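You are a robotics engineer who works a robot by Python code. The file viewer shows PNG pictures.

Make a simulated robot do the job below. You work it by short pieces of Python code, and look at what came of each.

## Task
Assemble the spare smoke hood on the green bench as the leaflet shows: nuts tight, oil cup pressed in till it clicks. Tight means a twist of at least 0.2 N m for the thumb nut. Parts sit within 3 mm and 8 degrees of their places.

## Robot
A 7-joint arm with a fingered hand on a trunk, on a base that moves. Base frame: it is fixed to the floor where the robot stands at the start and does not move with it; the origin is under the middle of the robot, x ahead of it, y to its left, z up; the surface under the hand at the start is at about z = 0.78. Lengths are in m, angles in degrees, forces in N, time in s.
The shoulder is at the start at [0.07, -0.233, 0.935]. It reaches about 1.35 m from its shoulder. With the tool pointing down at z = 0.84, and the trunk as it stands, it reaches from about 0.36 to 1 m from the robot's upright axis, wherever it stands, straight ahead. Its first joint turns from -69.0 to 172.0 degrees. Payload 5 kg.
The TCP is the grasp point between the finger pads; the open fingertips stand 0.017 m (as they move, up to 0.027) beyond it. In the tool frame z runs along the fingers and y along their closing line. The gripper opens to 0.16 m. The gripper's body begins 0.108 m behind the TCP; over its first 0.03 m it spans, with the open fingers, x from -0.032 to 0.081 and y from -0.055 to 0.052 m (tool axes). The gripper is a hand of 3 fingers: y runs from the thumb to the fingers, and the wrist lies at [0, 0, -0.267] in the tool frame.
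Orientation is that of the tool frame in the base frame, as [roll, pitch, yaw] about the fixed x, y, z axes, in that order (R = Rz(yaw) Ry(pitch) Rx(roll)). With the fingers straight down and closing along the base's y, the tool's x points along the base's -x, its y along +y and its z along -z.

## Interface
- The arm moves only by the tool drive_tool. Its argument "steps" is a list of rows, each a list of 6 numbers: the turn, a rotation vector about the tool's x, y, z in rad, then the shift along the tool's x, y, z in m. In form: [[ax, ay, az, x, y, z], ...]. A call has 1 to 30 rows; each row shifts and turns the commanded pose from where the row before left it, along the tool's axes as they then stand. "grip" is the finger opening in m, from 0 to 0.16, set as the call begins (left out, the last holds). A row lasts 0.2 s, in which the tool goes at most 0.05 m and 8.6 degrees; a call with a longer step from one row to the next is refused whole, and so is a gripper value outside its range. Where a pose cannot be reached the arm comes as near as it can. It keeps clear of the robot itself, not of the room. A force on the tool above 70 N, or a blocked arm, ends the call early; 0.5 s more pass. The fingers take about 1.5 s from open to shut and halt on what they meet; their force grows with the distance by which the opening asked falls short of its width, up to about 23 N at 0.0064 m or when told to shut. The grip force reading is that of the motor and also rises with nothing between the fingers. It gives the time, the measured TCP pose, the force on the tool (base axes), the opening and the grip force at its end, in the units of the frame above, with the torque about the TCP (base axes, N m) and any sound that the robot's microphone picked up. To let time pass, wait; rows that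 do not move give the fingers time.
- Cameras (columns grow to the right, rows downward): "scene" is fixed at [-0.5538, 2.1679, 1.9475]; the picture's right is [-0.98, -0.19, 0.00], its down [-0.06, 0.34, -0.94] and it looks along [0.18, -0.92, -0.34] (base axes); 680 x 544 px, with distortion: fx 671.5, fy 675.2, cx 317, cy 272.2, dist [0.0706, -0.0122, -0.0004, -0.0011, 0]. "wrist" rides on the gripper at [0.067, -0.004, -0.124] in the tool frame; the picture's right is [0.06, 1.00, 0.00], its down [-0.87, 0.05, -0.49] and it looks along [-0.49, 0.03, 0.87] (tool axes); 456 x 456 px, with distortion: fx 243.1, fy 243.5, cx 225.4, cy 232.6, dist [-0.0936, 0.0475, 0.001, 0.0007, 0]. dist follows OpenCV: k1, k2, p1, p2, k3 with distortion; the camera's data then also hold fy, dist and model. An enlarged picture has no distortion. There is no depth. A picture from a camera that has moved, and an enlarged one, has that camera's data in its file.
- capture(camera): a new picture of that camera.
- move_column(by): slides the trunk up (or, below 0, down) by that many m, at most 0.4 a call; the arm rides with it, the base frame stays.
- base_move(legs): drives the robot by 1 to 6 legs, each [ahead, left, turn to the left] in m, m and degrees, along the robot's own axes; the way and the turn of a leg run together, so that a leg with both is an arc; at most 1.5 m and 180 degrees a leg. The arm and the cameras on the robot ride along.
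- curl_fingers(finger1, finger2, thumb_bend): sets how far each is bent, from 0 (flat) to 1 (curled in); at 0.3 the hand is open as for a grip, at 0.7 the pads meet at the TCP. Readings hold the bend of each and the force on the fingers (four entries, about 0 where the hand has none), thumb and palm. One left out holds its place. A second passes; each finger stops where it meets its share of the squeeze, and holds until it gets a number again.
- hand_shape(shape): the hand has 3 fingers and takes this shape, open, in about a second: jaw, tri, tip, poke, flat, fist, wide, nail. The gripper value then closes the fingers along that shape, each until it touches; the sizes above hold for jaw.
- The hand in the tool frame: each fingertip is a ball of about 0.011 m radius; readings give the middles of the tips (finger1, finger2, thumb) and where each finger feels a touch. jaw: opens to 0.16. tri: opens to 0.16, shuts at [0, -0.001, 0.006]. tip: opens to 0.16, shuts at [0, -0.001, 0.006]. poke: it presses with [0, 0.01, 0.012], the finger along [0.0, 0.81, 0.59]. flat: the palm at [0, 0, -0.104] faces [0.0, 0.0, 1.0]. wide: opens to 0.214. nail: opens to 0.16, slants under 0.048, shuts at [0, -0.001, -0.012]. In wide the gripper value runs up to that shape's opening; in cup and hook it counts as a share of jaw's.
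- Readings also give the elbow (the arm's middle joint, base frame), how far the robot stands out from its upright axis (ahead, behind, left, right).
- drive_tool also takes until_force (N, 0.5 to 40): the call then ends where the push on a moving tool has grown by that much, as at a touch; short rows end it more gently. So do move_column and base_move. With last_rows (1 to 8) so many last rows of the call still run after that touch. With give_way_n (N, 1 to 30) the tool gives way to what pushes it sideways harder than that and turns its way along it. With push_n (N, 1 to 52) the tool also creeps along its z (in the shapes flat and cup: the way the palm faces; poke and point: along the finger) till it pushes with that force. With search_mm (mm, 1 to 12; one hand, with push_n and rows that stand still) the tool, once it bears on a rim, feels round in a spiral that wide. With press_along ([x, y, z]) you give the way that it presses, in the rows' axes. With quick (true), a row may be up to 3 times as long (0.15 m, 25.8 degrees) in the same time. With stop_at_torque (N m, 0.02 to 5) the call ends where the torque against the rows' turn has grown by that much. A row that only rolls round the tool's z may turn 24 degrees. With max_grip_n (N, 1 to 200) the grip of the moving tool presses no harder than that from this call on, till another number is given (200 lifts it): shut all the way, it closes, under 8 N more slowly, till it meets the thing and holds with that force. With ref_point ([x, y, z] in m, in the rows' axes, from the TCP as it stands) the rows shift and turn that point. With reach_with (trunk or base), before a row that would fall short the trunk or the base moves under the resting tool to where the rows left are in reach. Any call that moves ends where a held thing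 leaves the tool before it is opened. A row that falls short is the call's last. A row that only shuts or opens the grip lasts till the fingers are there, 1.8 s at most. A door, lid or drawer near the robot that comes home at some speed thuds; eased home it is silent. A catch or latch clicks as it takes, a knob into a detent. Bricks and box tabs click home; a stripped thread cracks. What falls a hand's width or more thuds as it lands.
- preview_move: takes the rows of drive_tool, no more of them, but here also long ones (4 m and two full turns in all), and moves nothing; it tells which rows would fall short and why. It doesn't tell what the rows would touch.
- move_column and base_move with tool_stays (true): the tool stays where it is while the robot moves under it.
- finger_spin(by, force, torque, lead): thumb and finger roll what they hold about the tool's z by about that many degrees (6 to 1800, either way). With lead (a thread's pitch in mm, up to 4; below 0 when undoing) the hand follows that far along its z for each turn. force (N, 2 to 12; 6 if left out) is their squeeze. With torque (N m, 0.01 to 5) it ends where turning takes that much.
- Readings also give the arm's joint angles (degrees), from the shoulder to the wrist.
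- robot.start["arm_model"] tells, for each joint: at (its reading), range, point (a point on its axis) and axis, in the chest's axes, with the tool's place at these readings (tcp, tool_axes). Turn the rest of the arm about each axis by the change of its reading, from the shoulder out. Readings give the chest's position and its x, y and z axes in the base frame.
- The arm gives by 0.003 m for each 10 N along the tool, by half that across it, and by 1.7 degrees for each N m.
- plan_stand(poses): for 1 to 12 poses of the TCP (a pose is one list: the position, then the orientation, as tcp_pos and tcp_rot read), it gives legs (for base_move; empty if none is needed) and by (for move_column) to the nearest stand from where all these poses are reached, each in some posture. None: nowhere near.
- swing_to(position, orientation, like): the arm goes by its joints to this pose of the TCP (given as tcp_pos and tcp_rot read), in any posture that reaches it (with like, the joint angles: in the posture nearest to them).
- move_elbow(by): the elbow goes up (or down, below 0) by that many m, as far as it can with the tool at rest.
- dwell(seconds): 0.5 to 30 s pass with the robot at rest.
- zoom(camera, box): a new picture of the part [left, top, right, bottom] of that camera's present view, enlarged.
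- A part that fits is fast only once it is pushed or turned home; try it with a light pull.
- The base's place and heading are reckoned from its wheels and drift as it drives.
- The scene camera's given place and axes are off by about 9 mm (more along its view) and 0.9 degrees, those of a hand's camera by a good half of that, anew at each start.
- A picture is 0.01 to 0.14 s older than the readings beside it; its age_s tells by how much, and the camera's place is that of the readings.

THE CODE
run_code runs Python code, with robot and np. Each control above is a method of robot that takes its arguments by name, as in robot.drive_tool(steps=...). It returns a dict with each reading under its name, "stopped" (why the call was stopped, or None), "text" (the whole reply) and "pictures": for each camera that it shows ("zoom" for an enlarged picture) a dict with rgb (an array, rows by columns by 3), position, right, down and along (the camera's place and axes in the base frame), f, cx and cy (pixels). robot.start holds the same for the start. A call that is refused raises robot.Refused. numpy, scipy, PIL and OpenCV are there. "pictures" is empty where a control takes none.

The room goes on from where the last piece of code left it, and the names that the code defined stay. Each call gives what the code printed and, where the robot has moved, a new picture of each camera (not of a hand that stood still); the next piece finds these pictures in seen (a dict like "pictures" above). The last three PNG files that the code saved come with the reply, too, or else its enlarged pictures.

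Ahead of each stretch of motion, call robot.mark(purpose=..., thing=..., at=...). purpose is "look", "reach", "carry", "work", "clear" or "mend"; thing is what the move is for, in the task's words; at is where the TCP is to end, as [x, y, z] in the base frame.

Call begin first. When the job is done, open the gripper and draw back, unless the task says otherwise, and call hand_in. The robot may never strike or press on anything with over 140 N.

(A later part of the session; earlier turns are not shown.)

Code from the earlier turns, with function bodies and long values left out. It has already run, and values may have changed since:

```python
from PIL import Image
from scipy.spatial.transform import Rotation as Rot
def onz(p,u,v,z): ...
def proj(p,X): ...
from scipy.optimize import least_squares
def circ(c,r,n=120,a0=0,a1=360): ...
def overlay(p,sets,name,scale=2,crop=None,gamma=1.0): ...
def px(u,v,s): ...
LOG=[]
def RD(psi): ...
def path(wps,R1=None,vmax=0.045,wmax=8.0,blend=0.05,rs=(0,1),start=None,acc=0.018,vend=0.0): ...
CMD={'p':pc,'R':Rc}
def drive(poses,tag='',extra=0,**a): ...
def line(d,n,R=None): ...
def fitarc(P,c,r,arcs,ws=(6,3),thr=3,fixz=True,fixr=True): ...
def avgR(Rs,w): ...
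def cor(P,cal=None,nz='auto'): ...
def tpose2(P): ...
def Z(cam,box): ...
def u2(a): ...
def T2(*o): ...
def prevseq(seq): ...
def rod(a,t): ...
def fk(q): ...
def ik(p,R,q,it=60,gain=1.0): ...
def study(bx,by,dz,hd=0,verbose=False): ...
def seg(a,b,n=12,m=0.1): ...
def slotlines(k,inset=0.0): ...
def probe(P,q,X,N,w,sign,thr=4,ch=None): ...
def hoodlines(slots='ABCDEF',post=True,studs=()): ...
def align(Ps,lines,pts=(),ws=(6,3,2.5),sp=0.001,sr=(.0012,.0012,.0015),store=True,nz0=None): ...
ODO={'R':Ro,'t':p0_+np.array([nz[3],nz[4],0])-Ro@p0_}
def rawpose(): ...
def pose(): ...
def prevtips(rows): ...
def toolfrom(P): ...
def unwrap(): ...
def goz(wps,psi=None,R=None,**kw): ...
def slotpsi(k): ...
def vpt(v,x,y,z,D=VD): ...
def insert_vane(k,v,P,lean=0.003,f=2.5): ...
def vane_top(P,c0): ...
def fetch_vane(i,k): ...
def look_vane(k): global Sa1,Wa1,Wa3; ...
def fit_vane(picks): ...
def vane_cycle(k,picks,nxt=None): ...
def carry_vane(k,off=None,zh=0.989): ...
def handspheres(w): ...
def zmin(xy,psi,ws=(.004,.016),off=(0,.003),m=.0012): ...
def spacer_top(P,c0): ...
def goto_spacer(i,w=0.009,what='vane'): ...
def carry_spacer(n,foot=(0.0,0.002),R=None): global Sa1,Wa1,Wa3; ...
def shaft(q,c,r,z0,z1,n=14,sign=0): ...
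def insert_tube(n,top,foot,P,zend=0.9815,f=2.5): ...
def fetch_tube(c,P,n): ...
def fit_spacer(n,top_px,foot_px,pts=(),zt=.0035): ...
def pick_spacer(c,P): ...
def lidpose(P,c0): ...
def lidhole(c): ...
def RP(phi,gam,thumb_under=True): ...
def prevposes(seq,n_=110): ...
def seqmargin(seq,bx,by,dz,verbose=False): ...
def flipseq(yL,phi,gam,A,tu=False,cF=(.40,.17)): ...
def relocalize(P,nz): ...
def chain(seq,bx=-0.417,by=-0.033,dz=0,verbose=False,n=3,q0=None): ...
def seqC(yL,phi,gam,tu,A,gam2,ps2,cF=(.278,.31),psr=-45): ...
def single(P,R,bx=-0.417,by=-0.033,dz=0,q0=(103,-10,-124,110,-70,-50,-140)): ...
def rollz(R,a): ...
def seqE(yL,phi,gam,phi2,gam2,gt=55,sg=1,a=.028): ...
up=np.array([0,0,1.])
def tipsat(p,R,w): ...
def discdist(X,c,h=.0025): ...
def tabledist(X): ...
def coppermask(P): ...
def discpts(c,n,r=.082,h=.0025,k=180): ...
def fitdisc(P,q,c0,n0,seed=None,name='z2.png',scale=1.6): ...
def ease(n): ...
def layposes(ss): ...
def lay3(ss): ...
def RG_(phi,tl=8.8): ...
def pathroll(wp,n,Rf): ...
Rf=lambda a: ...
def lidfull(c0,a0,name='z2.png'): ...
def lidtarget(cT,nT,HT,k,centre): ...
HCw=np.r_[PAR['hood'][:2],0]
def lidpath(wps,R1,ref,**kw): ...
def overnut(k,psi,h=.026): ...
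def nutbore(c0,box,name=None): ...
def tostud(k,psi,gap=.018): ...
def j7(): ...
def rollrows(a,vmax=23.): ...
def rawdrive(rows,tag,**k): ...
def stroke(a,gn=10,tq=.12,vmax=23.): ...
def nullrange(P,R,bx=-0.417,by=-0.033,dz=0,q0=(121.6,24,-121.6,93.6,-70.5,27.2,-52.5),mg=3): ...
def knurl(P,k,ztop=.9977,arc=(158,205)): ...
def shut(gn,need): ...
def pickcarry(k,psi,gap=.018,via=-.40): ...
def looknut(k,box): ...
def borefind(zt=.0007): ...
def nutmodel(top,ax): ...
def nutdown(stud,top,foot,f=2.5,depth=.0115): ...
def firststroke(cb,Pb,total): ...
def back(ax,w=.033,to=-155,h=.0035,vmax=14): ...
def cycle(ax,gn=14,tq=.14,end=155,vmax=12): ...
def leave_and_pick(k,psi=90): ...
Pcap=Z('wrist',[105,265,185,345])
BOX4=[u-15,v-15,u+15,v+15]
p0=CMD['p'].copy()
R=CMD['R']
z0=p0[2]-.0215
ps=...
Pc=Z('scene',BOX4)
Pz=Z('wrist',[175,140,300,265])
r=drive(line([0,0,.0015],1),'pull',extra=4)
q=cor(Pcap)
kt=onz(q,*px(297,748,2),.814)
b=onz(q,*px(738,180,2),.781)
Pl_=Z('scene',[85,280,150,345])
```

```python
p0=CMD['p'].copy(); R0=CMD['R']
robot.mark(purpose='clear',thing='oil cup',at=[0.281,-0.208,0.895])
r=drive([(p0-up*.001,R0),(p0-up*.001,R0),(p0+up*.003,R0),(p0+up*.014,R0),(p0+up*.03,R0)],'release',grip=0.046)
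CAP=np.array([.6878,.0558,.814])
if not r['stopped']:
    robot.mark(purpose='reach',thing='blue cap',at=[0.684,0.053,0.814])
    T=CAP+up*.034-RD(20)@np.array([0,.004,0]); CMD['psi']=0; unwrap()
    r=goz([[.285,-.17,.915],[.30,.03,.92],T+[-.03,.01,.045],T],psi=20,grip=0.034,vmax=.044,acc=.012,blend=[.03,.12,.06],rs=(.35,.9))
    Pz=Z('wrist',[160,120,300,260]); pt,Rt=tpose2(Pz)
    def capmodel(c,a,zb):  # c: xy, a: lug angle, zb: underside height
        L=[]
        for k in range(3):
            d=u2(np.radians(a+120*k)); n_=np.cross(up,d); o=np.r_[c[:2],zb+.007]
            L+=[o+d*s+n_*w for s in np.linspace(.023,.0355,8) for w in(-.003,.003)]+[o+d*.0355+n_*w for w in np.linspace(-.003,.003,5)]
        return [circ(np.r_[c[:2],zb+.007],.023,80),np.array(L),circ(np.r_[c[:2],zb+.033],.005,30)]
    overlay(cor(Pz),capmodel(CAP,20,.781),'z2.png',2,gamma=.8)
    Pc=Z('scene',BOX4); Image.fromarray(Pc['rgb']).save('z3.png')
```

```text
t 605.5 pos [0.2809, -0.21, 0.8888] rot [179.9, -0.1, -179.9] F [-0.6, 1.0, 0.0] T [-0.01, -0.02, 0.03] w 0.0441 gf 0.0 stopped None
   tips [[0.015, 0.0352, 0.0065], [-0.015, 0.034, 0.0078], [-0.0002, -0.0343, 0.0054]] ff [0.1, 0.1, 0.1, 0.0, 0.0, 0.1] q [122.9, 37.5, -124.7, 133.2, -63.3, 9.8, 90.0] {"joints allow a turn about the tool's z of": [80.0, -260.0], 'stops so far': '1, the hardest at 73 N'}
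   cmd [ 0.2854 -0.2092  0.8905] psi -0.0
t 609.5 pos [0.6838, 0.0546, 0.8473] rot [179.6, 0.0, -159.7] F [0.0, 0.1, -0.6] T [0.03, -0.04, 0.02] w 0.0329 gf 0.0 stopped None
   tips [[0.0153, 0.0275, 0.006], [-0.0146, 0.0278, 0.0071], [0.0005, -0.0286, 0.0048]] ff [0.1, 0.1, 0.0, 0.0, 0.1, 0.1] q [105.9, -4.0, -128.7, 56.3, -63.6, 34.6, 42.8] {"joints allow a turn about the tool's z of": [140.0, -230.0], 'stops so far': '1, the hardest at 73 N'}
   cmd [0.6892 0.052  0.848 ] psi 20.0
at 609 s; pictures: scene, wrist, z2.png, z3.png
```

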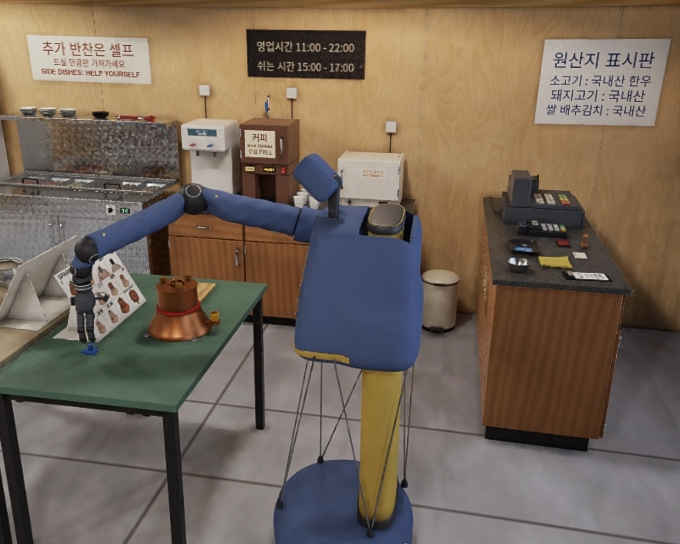

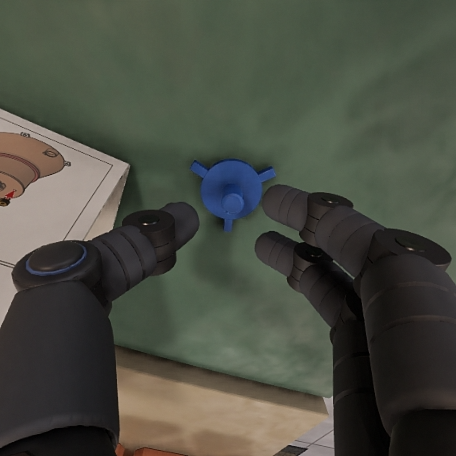

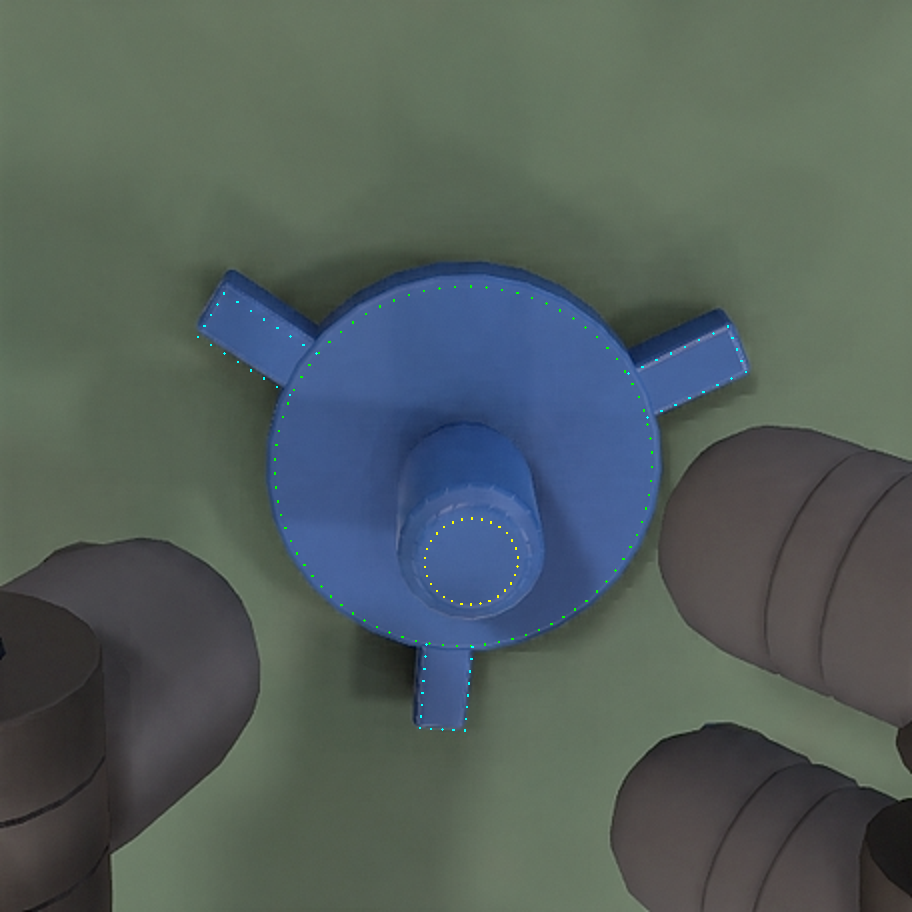

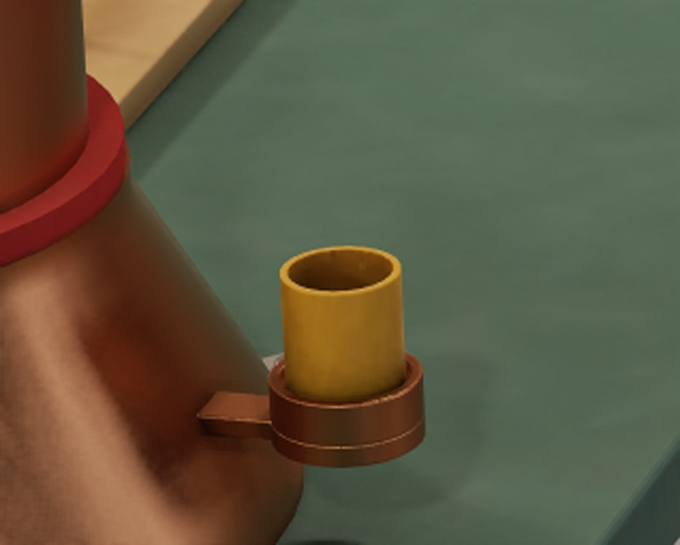

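```python
ck=onz(cor(Pz),*px(470.5,557,2),.814); print(ck)
T=ck-RD(20)@np.array([0,.0038,0])+(CMD['p']-pt); T[2]=.814+(CMD['p']-pt)[2]
ps=path([T+up*.018,T],RD(20),start=(CMD['p'],CMD['R']),vmax=.014,acc=.006,blend=.012)
r=drive(ps,'down',grip=0.028)
if not r['stopped']:
    r=shut(8,4)
    Pz=Z('wrist',[160,135,300,275]); pt,Rt=tpose2(Pz); overlay(cor(Pz),capmodel(ck,20.5,.781),'z2.png',2,gamma=.8)
```

```text
[0.68728622 0.05545126 0.814     ]
t 610.9 pos [0.6845, 0.0526, 0.814] rot [179.7, 0.0, -159.7] F [0.4, 0.1, 0.5] T [-0.02, 0.02, 0.03] w 0.0278 gf 0.0 stopped None
   tips [[0.0158, 0.0245, 0.0058], [-0.0145, 0.0238, 0.0064], [0.0003, -0.0258, 0.0049]] ff [0.0, 0.1, 0.0, 0.0, 0.0, 0.1] q [103.6, -3.9, -128.8, 55.7, -62.5, 32.7, 42.9] {"joints allow a turn about the tool's z of": [140.0, -230.0], 'stops so far': '1, the hardest at 73 N'}
   cmd [0.6891 0.0513 0.8139] psi 20.0
close t 612.6 pos [0.6846, 0.0527, 0.8139] rot [179.7, 0.0, -159.7] F [-0.5, -0.2, 0.0] T [0.01, 0.0, 0.03] w 0.004 ff [4.0, 3.1, 0.0, 0.0, 6.1, 0.0] q [-62.5, 32.7, 42.9] stopped None {'mean force': [0.08, 0.03, 0.23], "joints allow a turn about the tool's z of": [140.0, -230.0], 'stops so far': '1, the hardest at 73 N'}
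at 613 s; pictures: scene, wrist, z2.png
```

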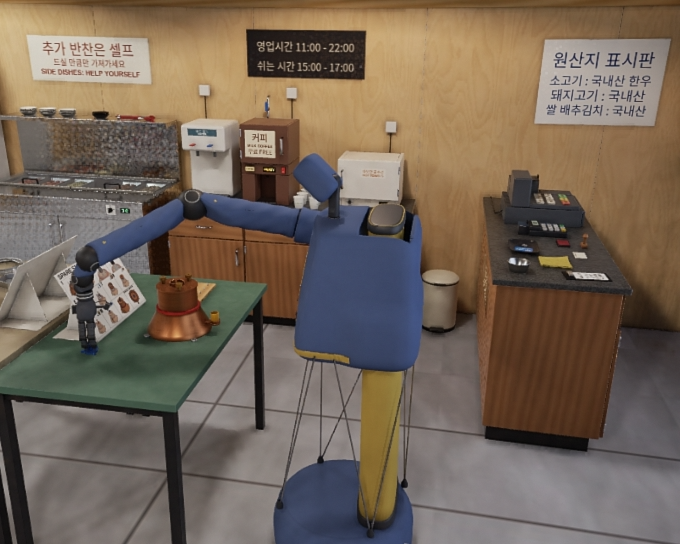

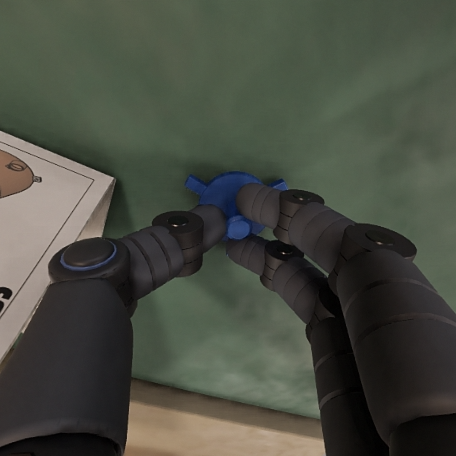

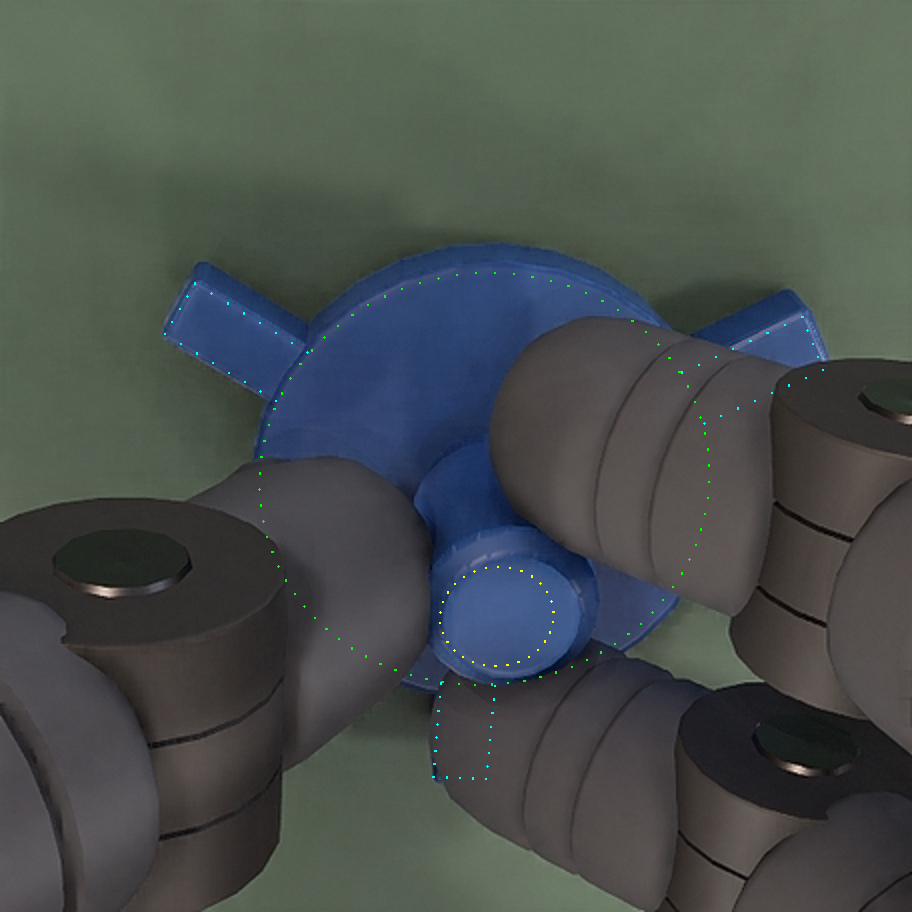

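```python
capT=Rt.T@(np.r_[ck[:2],.781]-pt); print(capT)
PSC=20+58.8-20.5
T=HCw+[.001,0,0]+up*(.9825+.024)-RD(PSC)@capT
robot.mark(purpose='carry',thing='blue cap',at=[float(v) for v in (T-up*.0365-ODO['t']).round(3)])
r=goz([CMD['p']+[-.005,.003,.07],[.55,.01,1.05],T+up*.022,T],psi=PSC,vmax=.038,acc=.008,blend=[.05,.1,.018],rs=(.2,.85))
Pz=Z('wrist',[150,110,320,280]); pt,Rt=tpose2(Pz); cw=pt+Rt@capT
def collarmodel(c,a):
    L=[]
    for k in range(3):
        d=u2(np.radians(a+120*k)); n_=np.cross(up,d); L+=[np.r_[c[:2],.9822]+d*s+n_*w for s in np.linspace(.0245,.0286,5) for w in(-.005,.005)]
    return [np.r_[circ(np.r_[c[:2],.9822],.025,80),circ(np.r_[c[:2],.9822],.029,80)],np.array(L)]
overlay(cor(Pz),capmodel(cw,58.8,cw[2])+collarmodel(HCw,58.8),'z2.png',2.2,gamma=.75)
u,v=proj(cor(seen['scene']),HCw+up*1.0)[0]; BOX5=[u-17,v-14,u+17,v+14]; Pc=Z('scene',BOX5); overlay(cor(Pc),capmodel(cw,58.8,cw[2])+collarmodel(HCw,58.8),'z3.png',1.6,gamma=.7)
```

```text
[-9.80975869e-05  4.01900170e-03  3.29808966e-02]
t 616.7 pos [0.4388, -0.2115, 1.039] rot [179.7, -0.1, -121.6] F [0.4, -0.8, -0.5] T [0.01, 0.01, 0.0] w 0.0029 gf 8.0 stopped None
   tips [[0.0155, 0.0135, 0.0063], [-0.0154, 0.0087, 0.0058], [0.0003, -0.0112, 0.0043]] ff [4.0, 3.6, 0.0, 0.0, 6.3, 0.0] q [132.6, 31.6, -126.2, 110.6, -67.0, 29.1, 14.9] {'touch': [[0.008, 0.0094, 0.0062], [-0.0066, 0.0072, 0.0055], [0.0016, -0.0027, 0.0051]], "joints allow a turn about the tool's z of": [160.0, -190.0], 'stops so far': '1, the hardest at 73 N'}
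   cmd [ 0.4431 -0.2113  1.0395] psi 58.3
at 617 s; pictures: scene, wrist, z2.png, z3.png
```

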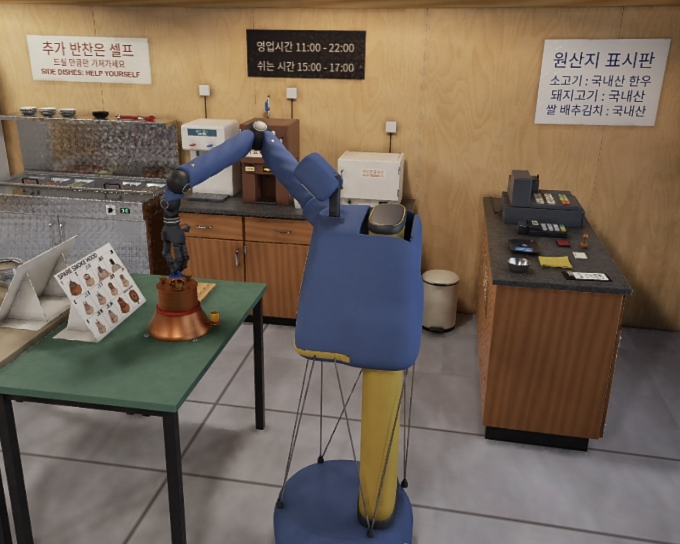

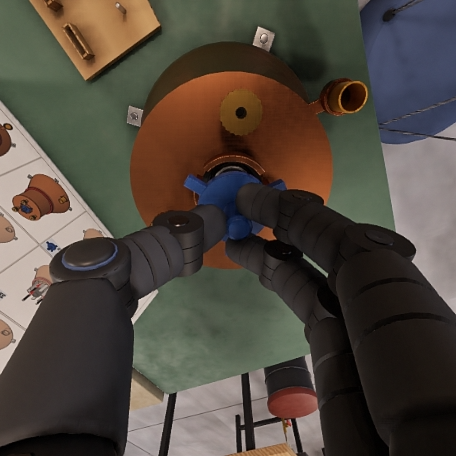

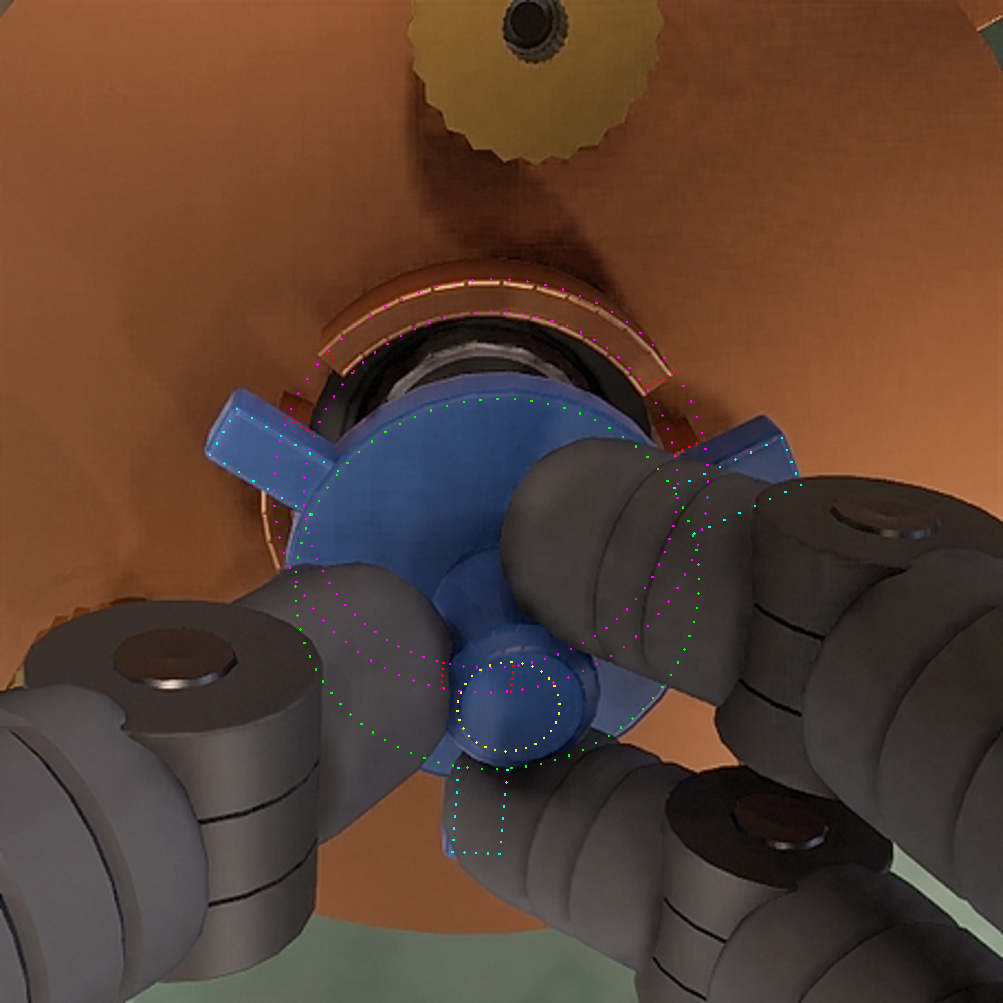

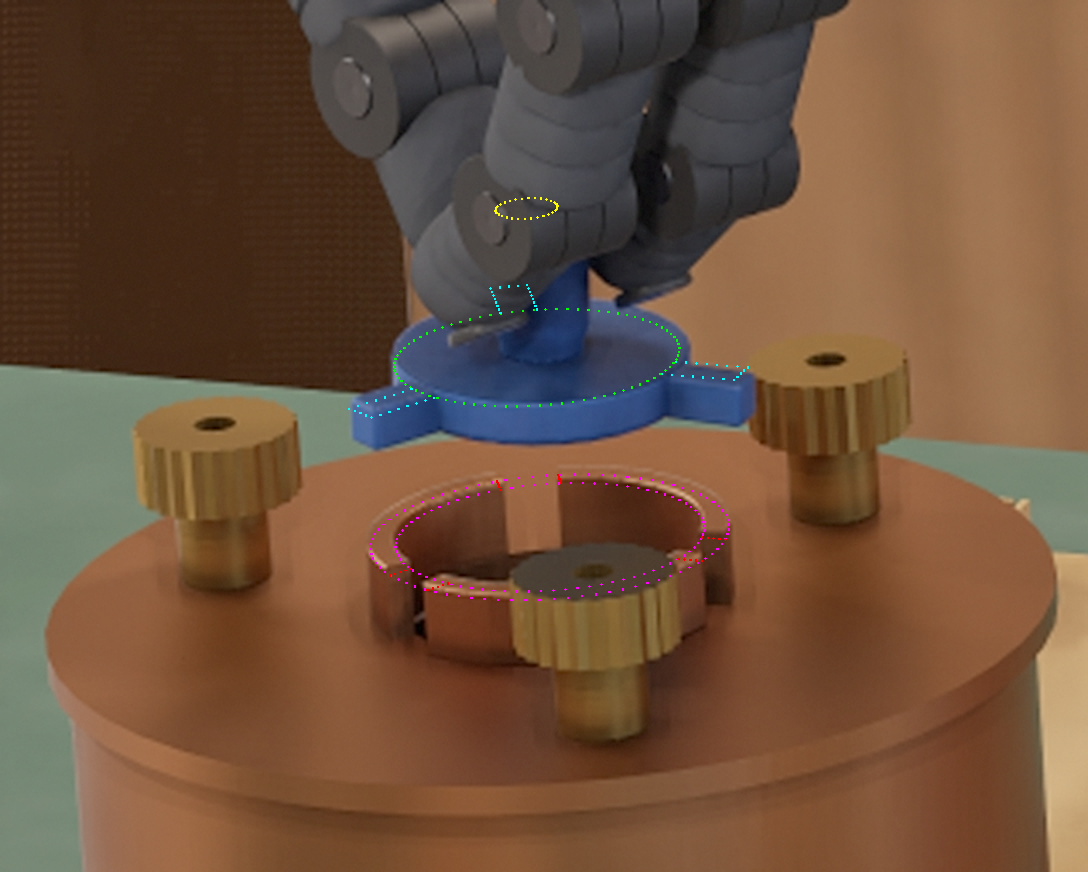

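```python
q=cor(Pz); s=2.2
def lugpt(a,rr,w,z=.007): d=u2(np.radians(a)); return d*rr+np.cross(up,d)*w+up*z
# which model corner is which: nearest projected
cands=[lugpt(58.8+120*k,rr,w) for k in range(3) for rr in(.0238,.0358) for w in(-.003,.003)]
obs=[(232,407),(206,449),(335,465),(306,510),(780,434)]
uvc=proj(q,np.array(cands)+cw); M=[cands[int(np.argmin(np.linalg.norm(uvc-np.array(px(u,v,s)),axis=1)))] for u,v in obs]+[up*.033]; obs.append((521,707))
O=np.array([px(u,v,s) for u,v in obs]); M=np.array(M)
arc=np.array([px(u,v,s) for u,v in((497,390),(420,407),(570,402),(350,450),(288,553),(668,687),(618,733))])
qs=cor(Pc); obS=[(352,405),(375,413),(741,379),(755,369)]; uvs=proj(qs,np.array(cands)+cw); MS=np.array([cands[int(np.argmin(np.linalg.norm(uvs-np.array(px(u,v,1.6)),axis=1)))] for u,v in obS]); OS=np.array([px(u,v,1.6) for u,v in obS])
def fcap(x):
    R=Rot.from_rotvec(x[3:6]); c=cw+x[:3]; C=proj(q,R.apply(circ([0,0,.007],.0238,720))+c)
    da=np.linalg.norm(C[None]-arc[:,None],axis=2).min(1)
    return np.r_[(proj(q,R.apply(M)+c)-O).ravel(),da,(proj(qs,R.apply(MS)+c)+x[6:]-OS).ravel()*.7,x[6:]/2,x[2]/.001]
sol=least_squares(fcap,np.zeros(8),x_scale=[1e-3]*3+[1e-2]*3+[1,1]); x=sol.x; print('cap',(x[:3]*1e3).round(2),np.degrees(x[3:6]).round(2),x[6:].round(1),'rms',np.std(sol.fun).round(2))
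capc=cw+x[:3]; capR=Rot.from_rotvec(x[3:6])
cc_,_,e,m=fitarc(Pz,np.r_[HCw[:2],.9822],.0248,[(195,283)],ws=(6,3),fixr=True)
K=np.array([onz(q,*px(u,v,s),.9822) for u,v in((319,354),(343,376),(673,376),(648,395))]); print(K.round(4))
KM=np.array([lugpt(a,rr,w,0) for a,rr,w in((298.8,.0286,-.005),(298.8,.0245,-.005),(178.8,.0286,.005),(178.8,.0245,.005))])
so=least_squares(lambda y:(Rot.from_rotvec([0,0,y[2]]).apply(KM)[:,:2]+y[:2]-K[:,:2]).ravel()*1e3,[*HCw[:2],0]); print('collar',so.x[:2].round(4),np.degrees(so.x[2]).round(2),np.std(so.fun).round(2),'arc',cc_.round(4),m)
cl,_,el,ml=fitarc(Pl3:=Z('wrist',[115,60,345,290]),np.r_[HCw[:2],.97],.082,[(165,325),(45,70)],ws=(6,3)); print('lid rim',cl.round(4),ml)
overlay(q,[capR.apply(X-cw)+capc for X in capmodel(cw,58.8,cw[2])]+collarmodel(so.x,58.8+np.degrees(so.x[2])),'z2.png',2.2,gamma=.75)
```

```text
cap [ 0.03 -0.53  0.41] [-1.41 -1.74 -0.55] [ 2.3 -1.7] rms 0.81
[[ 0.449  -0.2369  0.9822]
 [ 0.4477 -0.2331  0.9822]
 [ 0.4104 -0.2132  0.9822]
 [ 0.4143 -0.2124  0.9822]]
collar [ 0.4396 -0.2089] -0.47 0.54 arc [ 0.4397 -0.2094  0.9822] 0.12625815453456246
lid rim [ 0.4397 -0.2096  0.97  ] 0.20890373142361612
at 617 s; pictures: z2.png
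```

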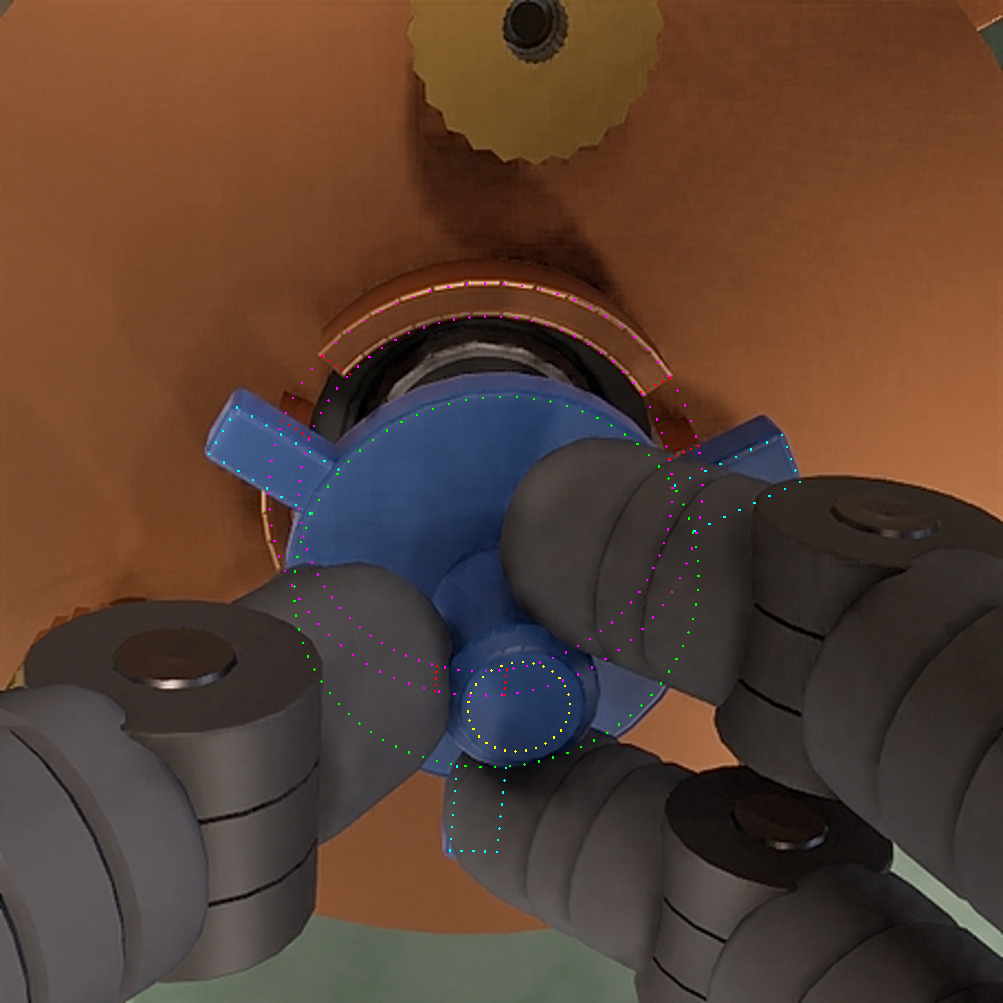

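```python
refc=Rt.T@(capc-pt); Rc=Rot.from_rotvec([-x[3],-x[4],0]).as_matrix()@CMD['R']; offc=CMD['p']-pt; cc0=CMD['p']+CMD['R']@refc
goal=np.array([.4397,-.2094,0])+offc*[1,1,0]; print('corr',(goal-cc0)[:2].round(4),cc0[2])
ps=[]
for t,z in((.4,cc0[2]-.003),(.8,cc0[2]-.008),(1,cc0[2]-.013),(1,.989),(1,.9855),(1,.9825),(1,.9795),(1,.976),(1,.973),(1,.9705),(1,.9685)):
    R=avgR([CMD['R'],Rc],[1-t+1e-9,t]); ps.append((np.r_[(cc0+(goal-cc0)*t)[:2],z+offc[2]]-R@refc,R))
r=drive(ps,'capdown',until_force=3); print('cap underside',(CMD['p']+CMD['R']@refc-offc).round(4),r.get('heard'))
Pc=Z('scene',BOX5); overlay(cor(Pc),capmodel(HCw,58.4,.970),'z3.png',1.6,gamma=.7)
Pz2=Z('wrist',[160,135,300,275]); overlay(cor(Pz2),capmodel(goal,58.4,.970),'z2.png',2,gamma=.75)
```

```text
corr [0.0004 0.0007] 1.0069104241887106
t 619.0 pos [0.4407, -0.2129, 1.0129] rot [177.5, 0.4, -121.6] F [-0.1, -0.9, 0.7] T [-0.02, -0.01, -0.02] w 0.0002 gf 6.6 stopped stopped in row 9: the force on the tool changed by as much as was asked; the commanded pose now lies on the row's line, as far along as the tool got
   tips [[0.0153, 0.009, 0.0052], [-0.0142, 0.0056, 0.0046], [-0.0002, -0.0086, 0.0027]] ff [1.7, 0.1, 0.1, 0.0, 2.1, 0.1] q [130.5, 32.0, -127.1, 109.9, -65.2, 29.0, 14.5] {'touch': [[0.0093, 0.0089, 0.0047], None, [-0.0015, 0.0007, 0.0034]], "joints allow a turn about the tool's z of": [160.0, -190.0], 'stops so far': '1, the hardest at 73 N', 'stopped in row 9': "the force on the tool changed by as much as was asked; the commanded pose now lies on the row's line, as far along as the tool got"}
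   cmd [ 0.4445 -0.2117  1.0131] psi 58.3
cap underside [ 0.4397 -0.2097  0.9808] None
at 619 s; pictures: scene, wrist, z3.png, z2.png
```

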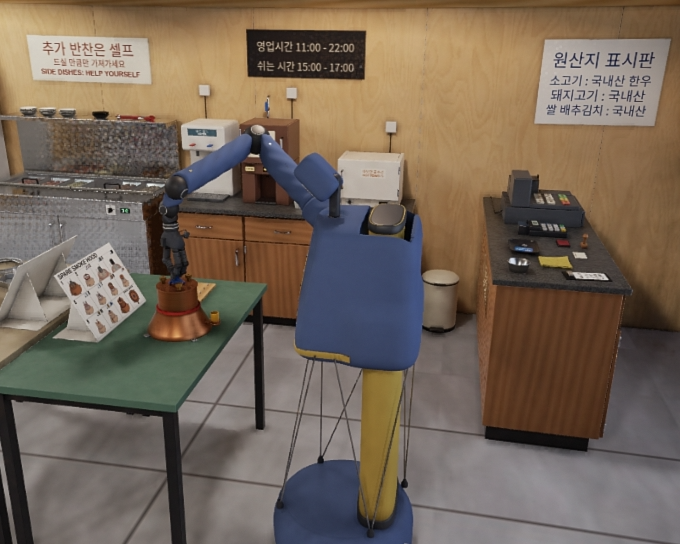

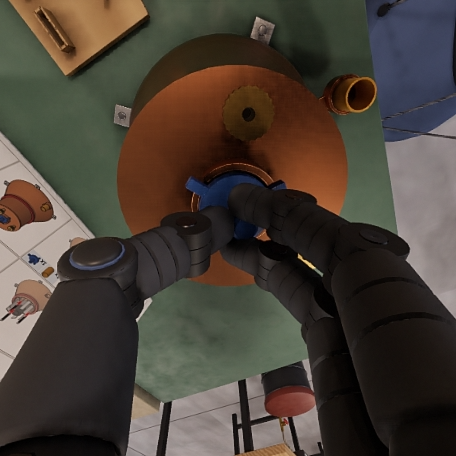

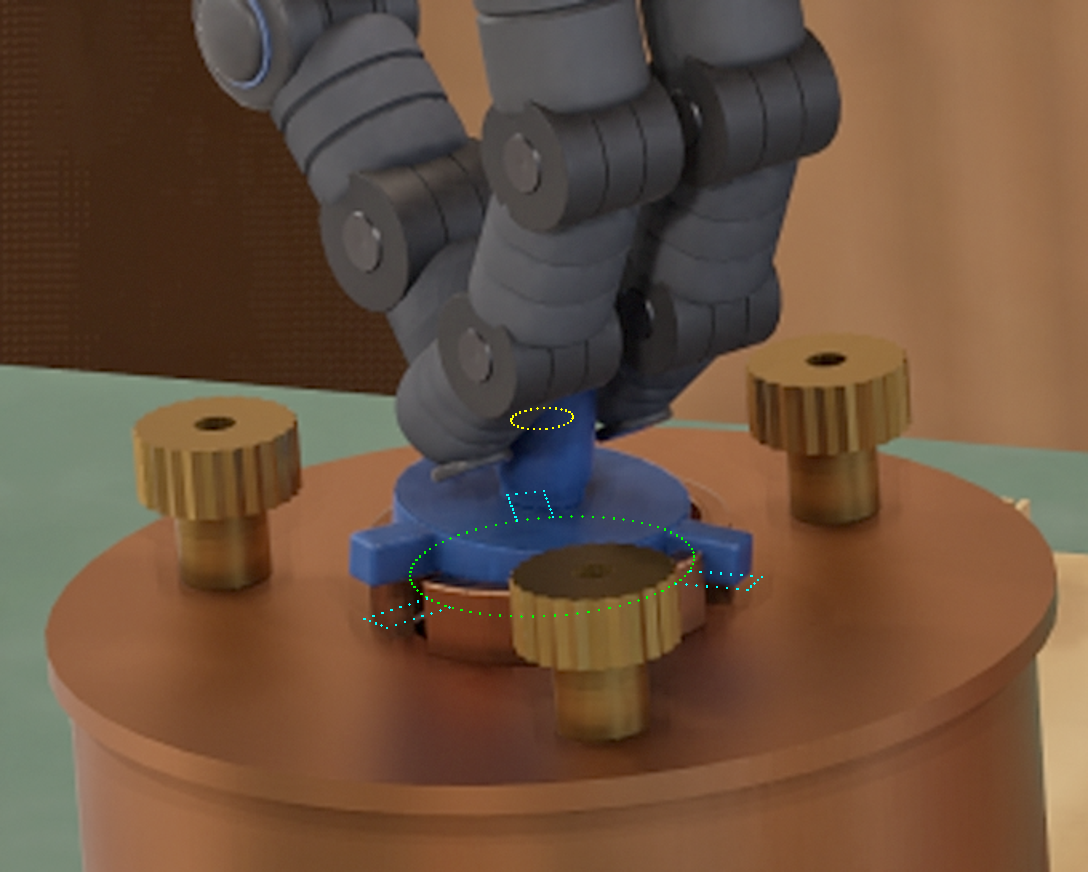

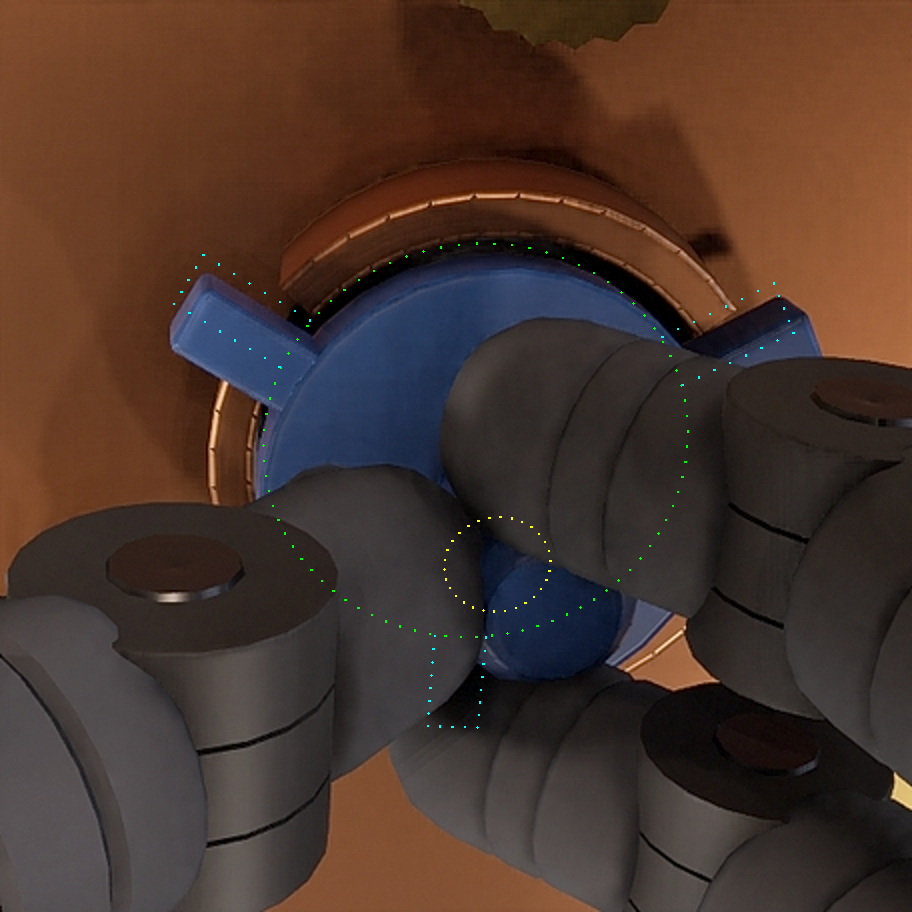

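```python
q=cor(Pz2); s=2; pt,Rt=tpose2(Pz2); cw=np.array([.4397,-.2094,.981])
obs=[(202,292),(172,341),(315,353),(284,407),(806,318),(553,628)]
uvc=proj(q,np.array(cands)+cw); M=np.array([cands[int(np.argmin(np.linalg.norm(uvc-np.array(px(u,v,s)),axis=1)))] for u,v in obs[:-1]]+[up*.033]); O=np.array([px(u,v,s) for u,v in obs])
arc=np.array([px(u,v,s) for u,v in((497,265),(420,278),(580,279),(350,322),(264,480),(672,620),(628,664))])
qs=cor(Pc); obS=[(351,535),(372,546),(737,541),(752,535)]; uvs=proj(qs,np.array(cands)+cw)
MS=np.array([lugpt(58.8,.0358,-.003),lugpt(58.8,.0358,.003),lugpt(178.8,.0358,-.003),lugpt(178.8,.0358,.003)]); OS=np.array([px(u,v,1.6) for u,v in obS])
sol=least_squares(lambda x:np.r_[fcap(x)[:-3],(x[6:]-[1,-1])/1],np.zeros(8),x_scale=[1e-3]*3+[1e-2]*3+[1,1],loss='soft_l1'); x=sol.x; print('cap',(x[:3]*1e3).round(2),np.degrees(x[3:6]).round(2),x[6:].round(1),'rms',np.std(sol.fun).round(2))
capc=cw+x[:3]; capR=Rot.from_rotvec(x[3:6])
cl,_,el,ml=fitarc(Pl3:=Z('wrist',[105,55,355,305]),np.r_[.4397,-.2095,.97],.082,[(165,325),(45,70)],ws=(6,3)); print('lid rim',cl.round(4),ml)
B=capR.apply(circ([0,0,0],.0238,12))+capc; print(np.c_[np.arange(12)*30,np.linalg.norm(B[:,:2]-cl[:2],axis=1)*1e3,(B[:,2]-.9822)*1e3].round(1))
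print('knob at tips level, tool',(Rt.T@(capc+capR.apply([0,0,.027])-pt)).round(4))
overlay(q,[capR.apply(X-cw)+capc for X in capmodel(cw,58.8,cw[2])]+collarmodel(cl,58.4),'z2.png',2,gamma=.75)
Pc2=Z('scene',[168,272,190,290]); Image.fromarray((255*(Pc2['rgb']/255.)**.6).astype(np.uint8)).resize((1360,1090),Image.BICUBIC).save('z3.png')
```

```text
cap [0.3  0.95 1.45] [ 0.29 -6.36 -1.77] [ 0.1 -0.3] rms 1.89
lid rim [ 0.4388 -0.209   0.97  ] 0.4151327727917715
[[ 0.00e+00  2.49e+01  2.90e+00]
 [ 3.00e+01  2.50e+01  2.60e+00]
 [ 6.00e+01  2.49e+01  1.70e+00]
 [ 9.00e+01  2.44e+01  4.00e-01]
 [ 1.20e+02  2.37e+01 -9.00e-01]
 [ 1.50e+02  2.30e+01 -1.90e+00]
 [ 1.80e+02  2.25e+01 -2.40e+00]
 [ 2.10e+02  2.23e+01 -2.10e+00]
 [ 2.40e+02  2.26e+01 -1.20e+00]
 [ 2.70e+02  2.32e+01  1.00e-01]
 [ 3.00e+02  2.39e+01  1.40e+00]
 [ 3.30e+02  2.44e+01  2.50e+00]]
knob at tips level, tool [0.001  0.0079 0.0044]
at 619 s; pictures: z2.png, z3.png
```

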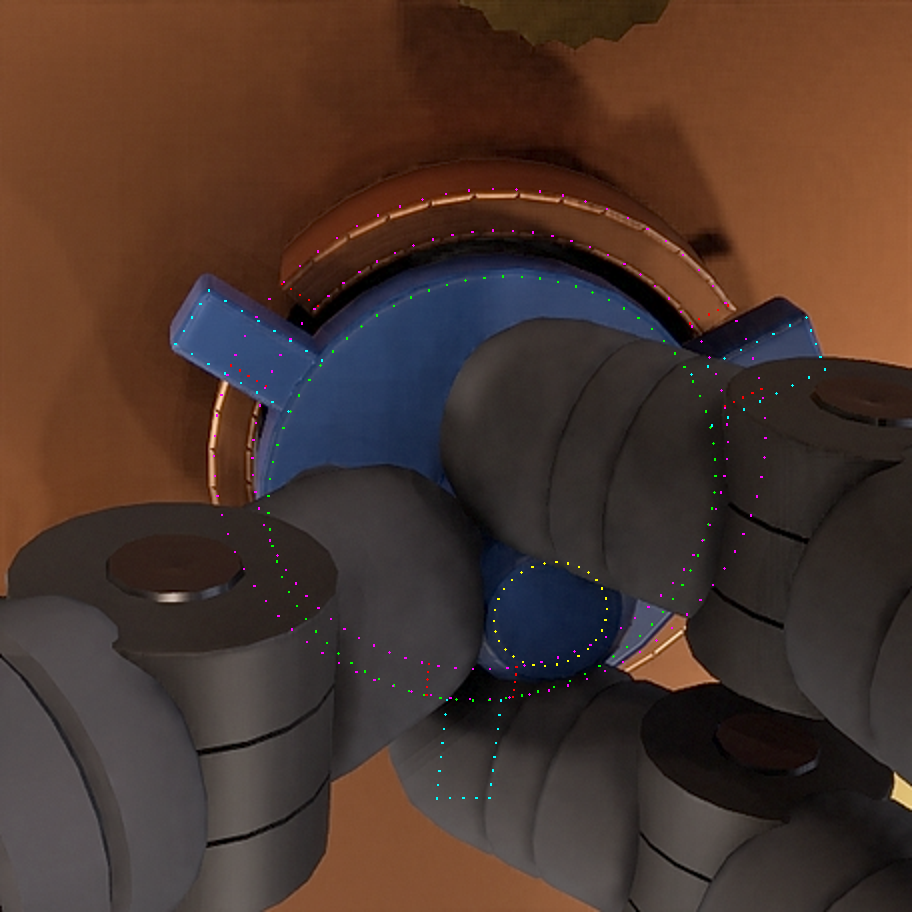

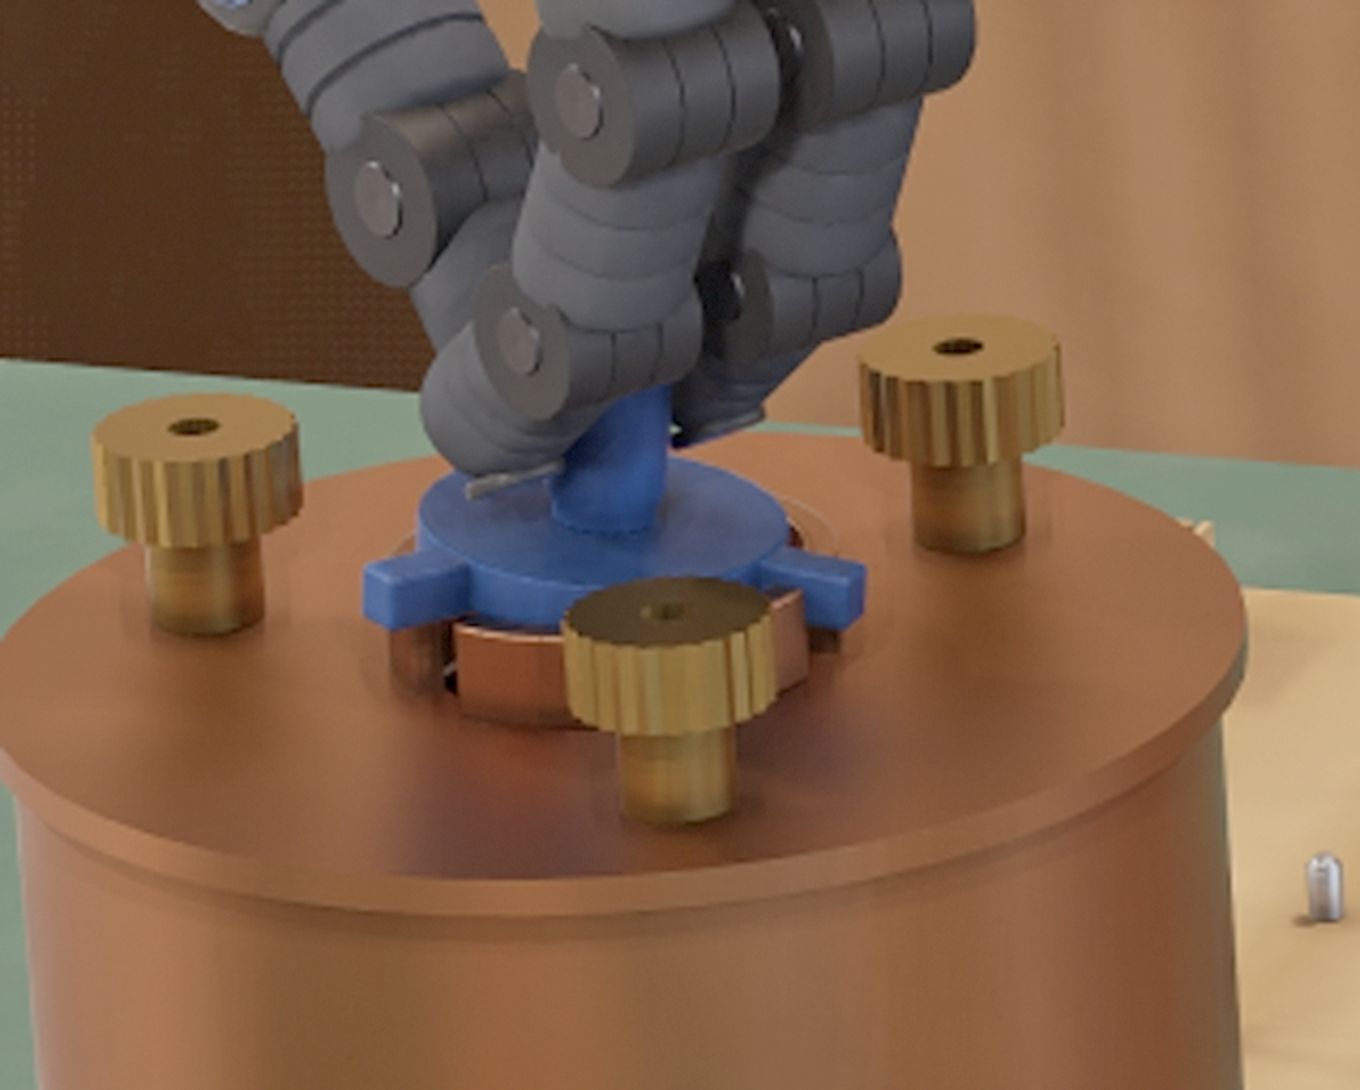

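```python
p0=CMD['p'].copy(); R=CMD['R']; d=np.array([-.0014,-.0006,0])
ps=[(p0+d*.6+up*.0003,R),(p0+d+up*.0003,R),(p0+d,R)]+[(p0+d+np.array([.0008,0,0])*np.clip((z-.005)/.005,0,1)-up*z,R) for z in (.002,.004,.006,.008,.010,.012)]
r=drive(ps,'capdown',until_force=3); print(p0[2]-CMD['p'][2],r.get('heard'))
Pc2=Z('scene',[168,272,190,290]); Image.fromarray((255*(Pc2['rgb']/255.)**.6).astype(np.uint8)).resize((1360,1090),Image.BICUBIC).save('z3.png')
Pz2=Z('wrist',[160,135,300,275]); overlay(cor(Pz2),capmodel(cl,58.4,.970),'z2.png',2,gamma=.75)
```

```text
t 621.5 pos [0.441, -0.2112, 1.0048] rot [177.8, 0.4, -121.6] F [1.4, -1.0, 0.8] T [-0.04, -0.02, 0.0] w 0.0002 gf 7.7 stopped stopped in row 9: the force on the tool changed by as much as was asked; the commanded pose now lies on the row's line, as far along as the tool got
   tips [[0.0148, 0.0064, 0.0044], [-0.015, 0.0046, 0.0058], [0.0001, -0.007, 0.0043]] ff [1.6, 2.4, 0.1, 0.0, 5.4, 0.1] q [129.7, 32.1, -127.0, 110.1, -65.0, 28.1, 14.7] {'touch': [[0.0077, 0.005, 0.0038], [-0.0084, 0.0043, 0.0043], [-0.0009, -0.0004, 0.0049]], "joints allow a turn about the tool's z of": [160.0, -190.0], 'stops so far': '1, the hardest at 73 N', 'stopped in row 9': "the force on the tool changed by as much as was asked; the commanded pose now lies on the row's line, as far along as the tool got"}
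   cmd [ 0.4441 -0.212   1.0033] psi 58.3
0.009852512723508067 None
at 622 s; pictures: scene, wrist, z3.png, z2.png
```

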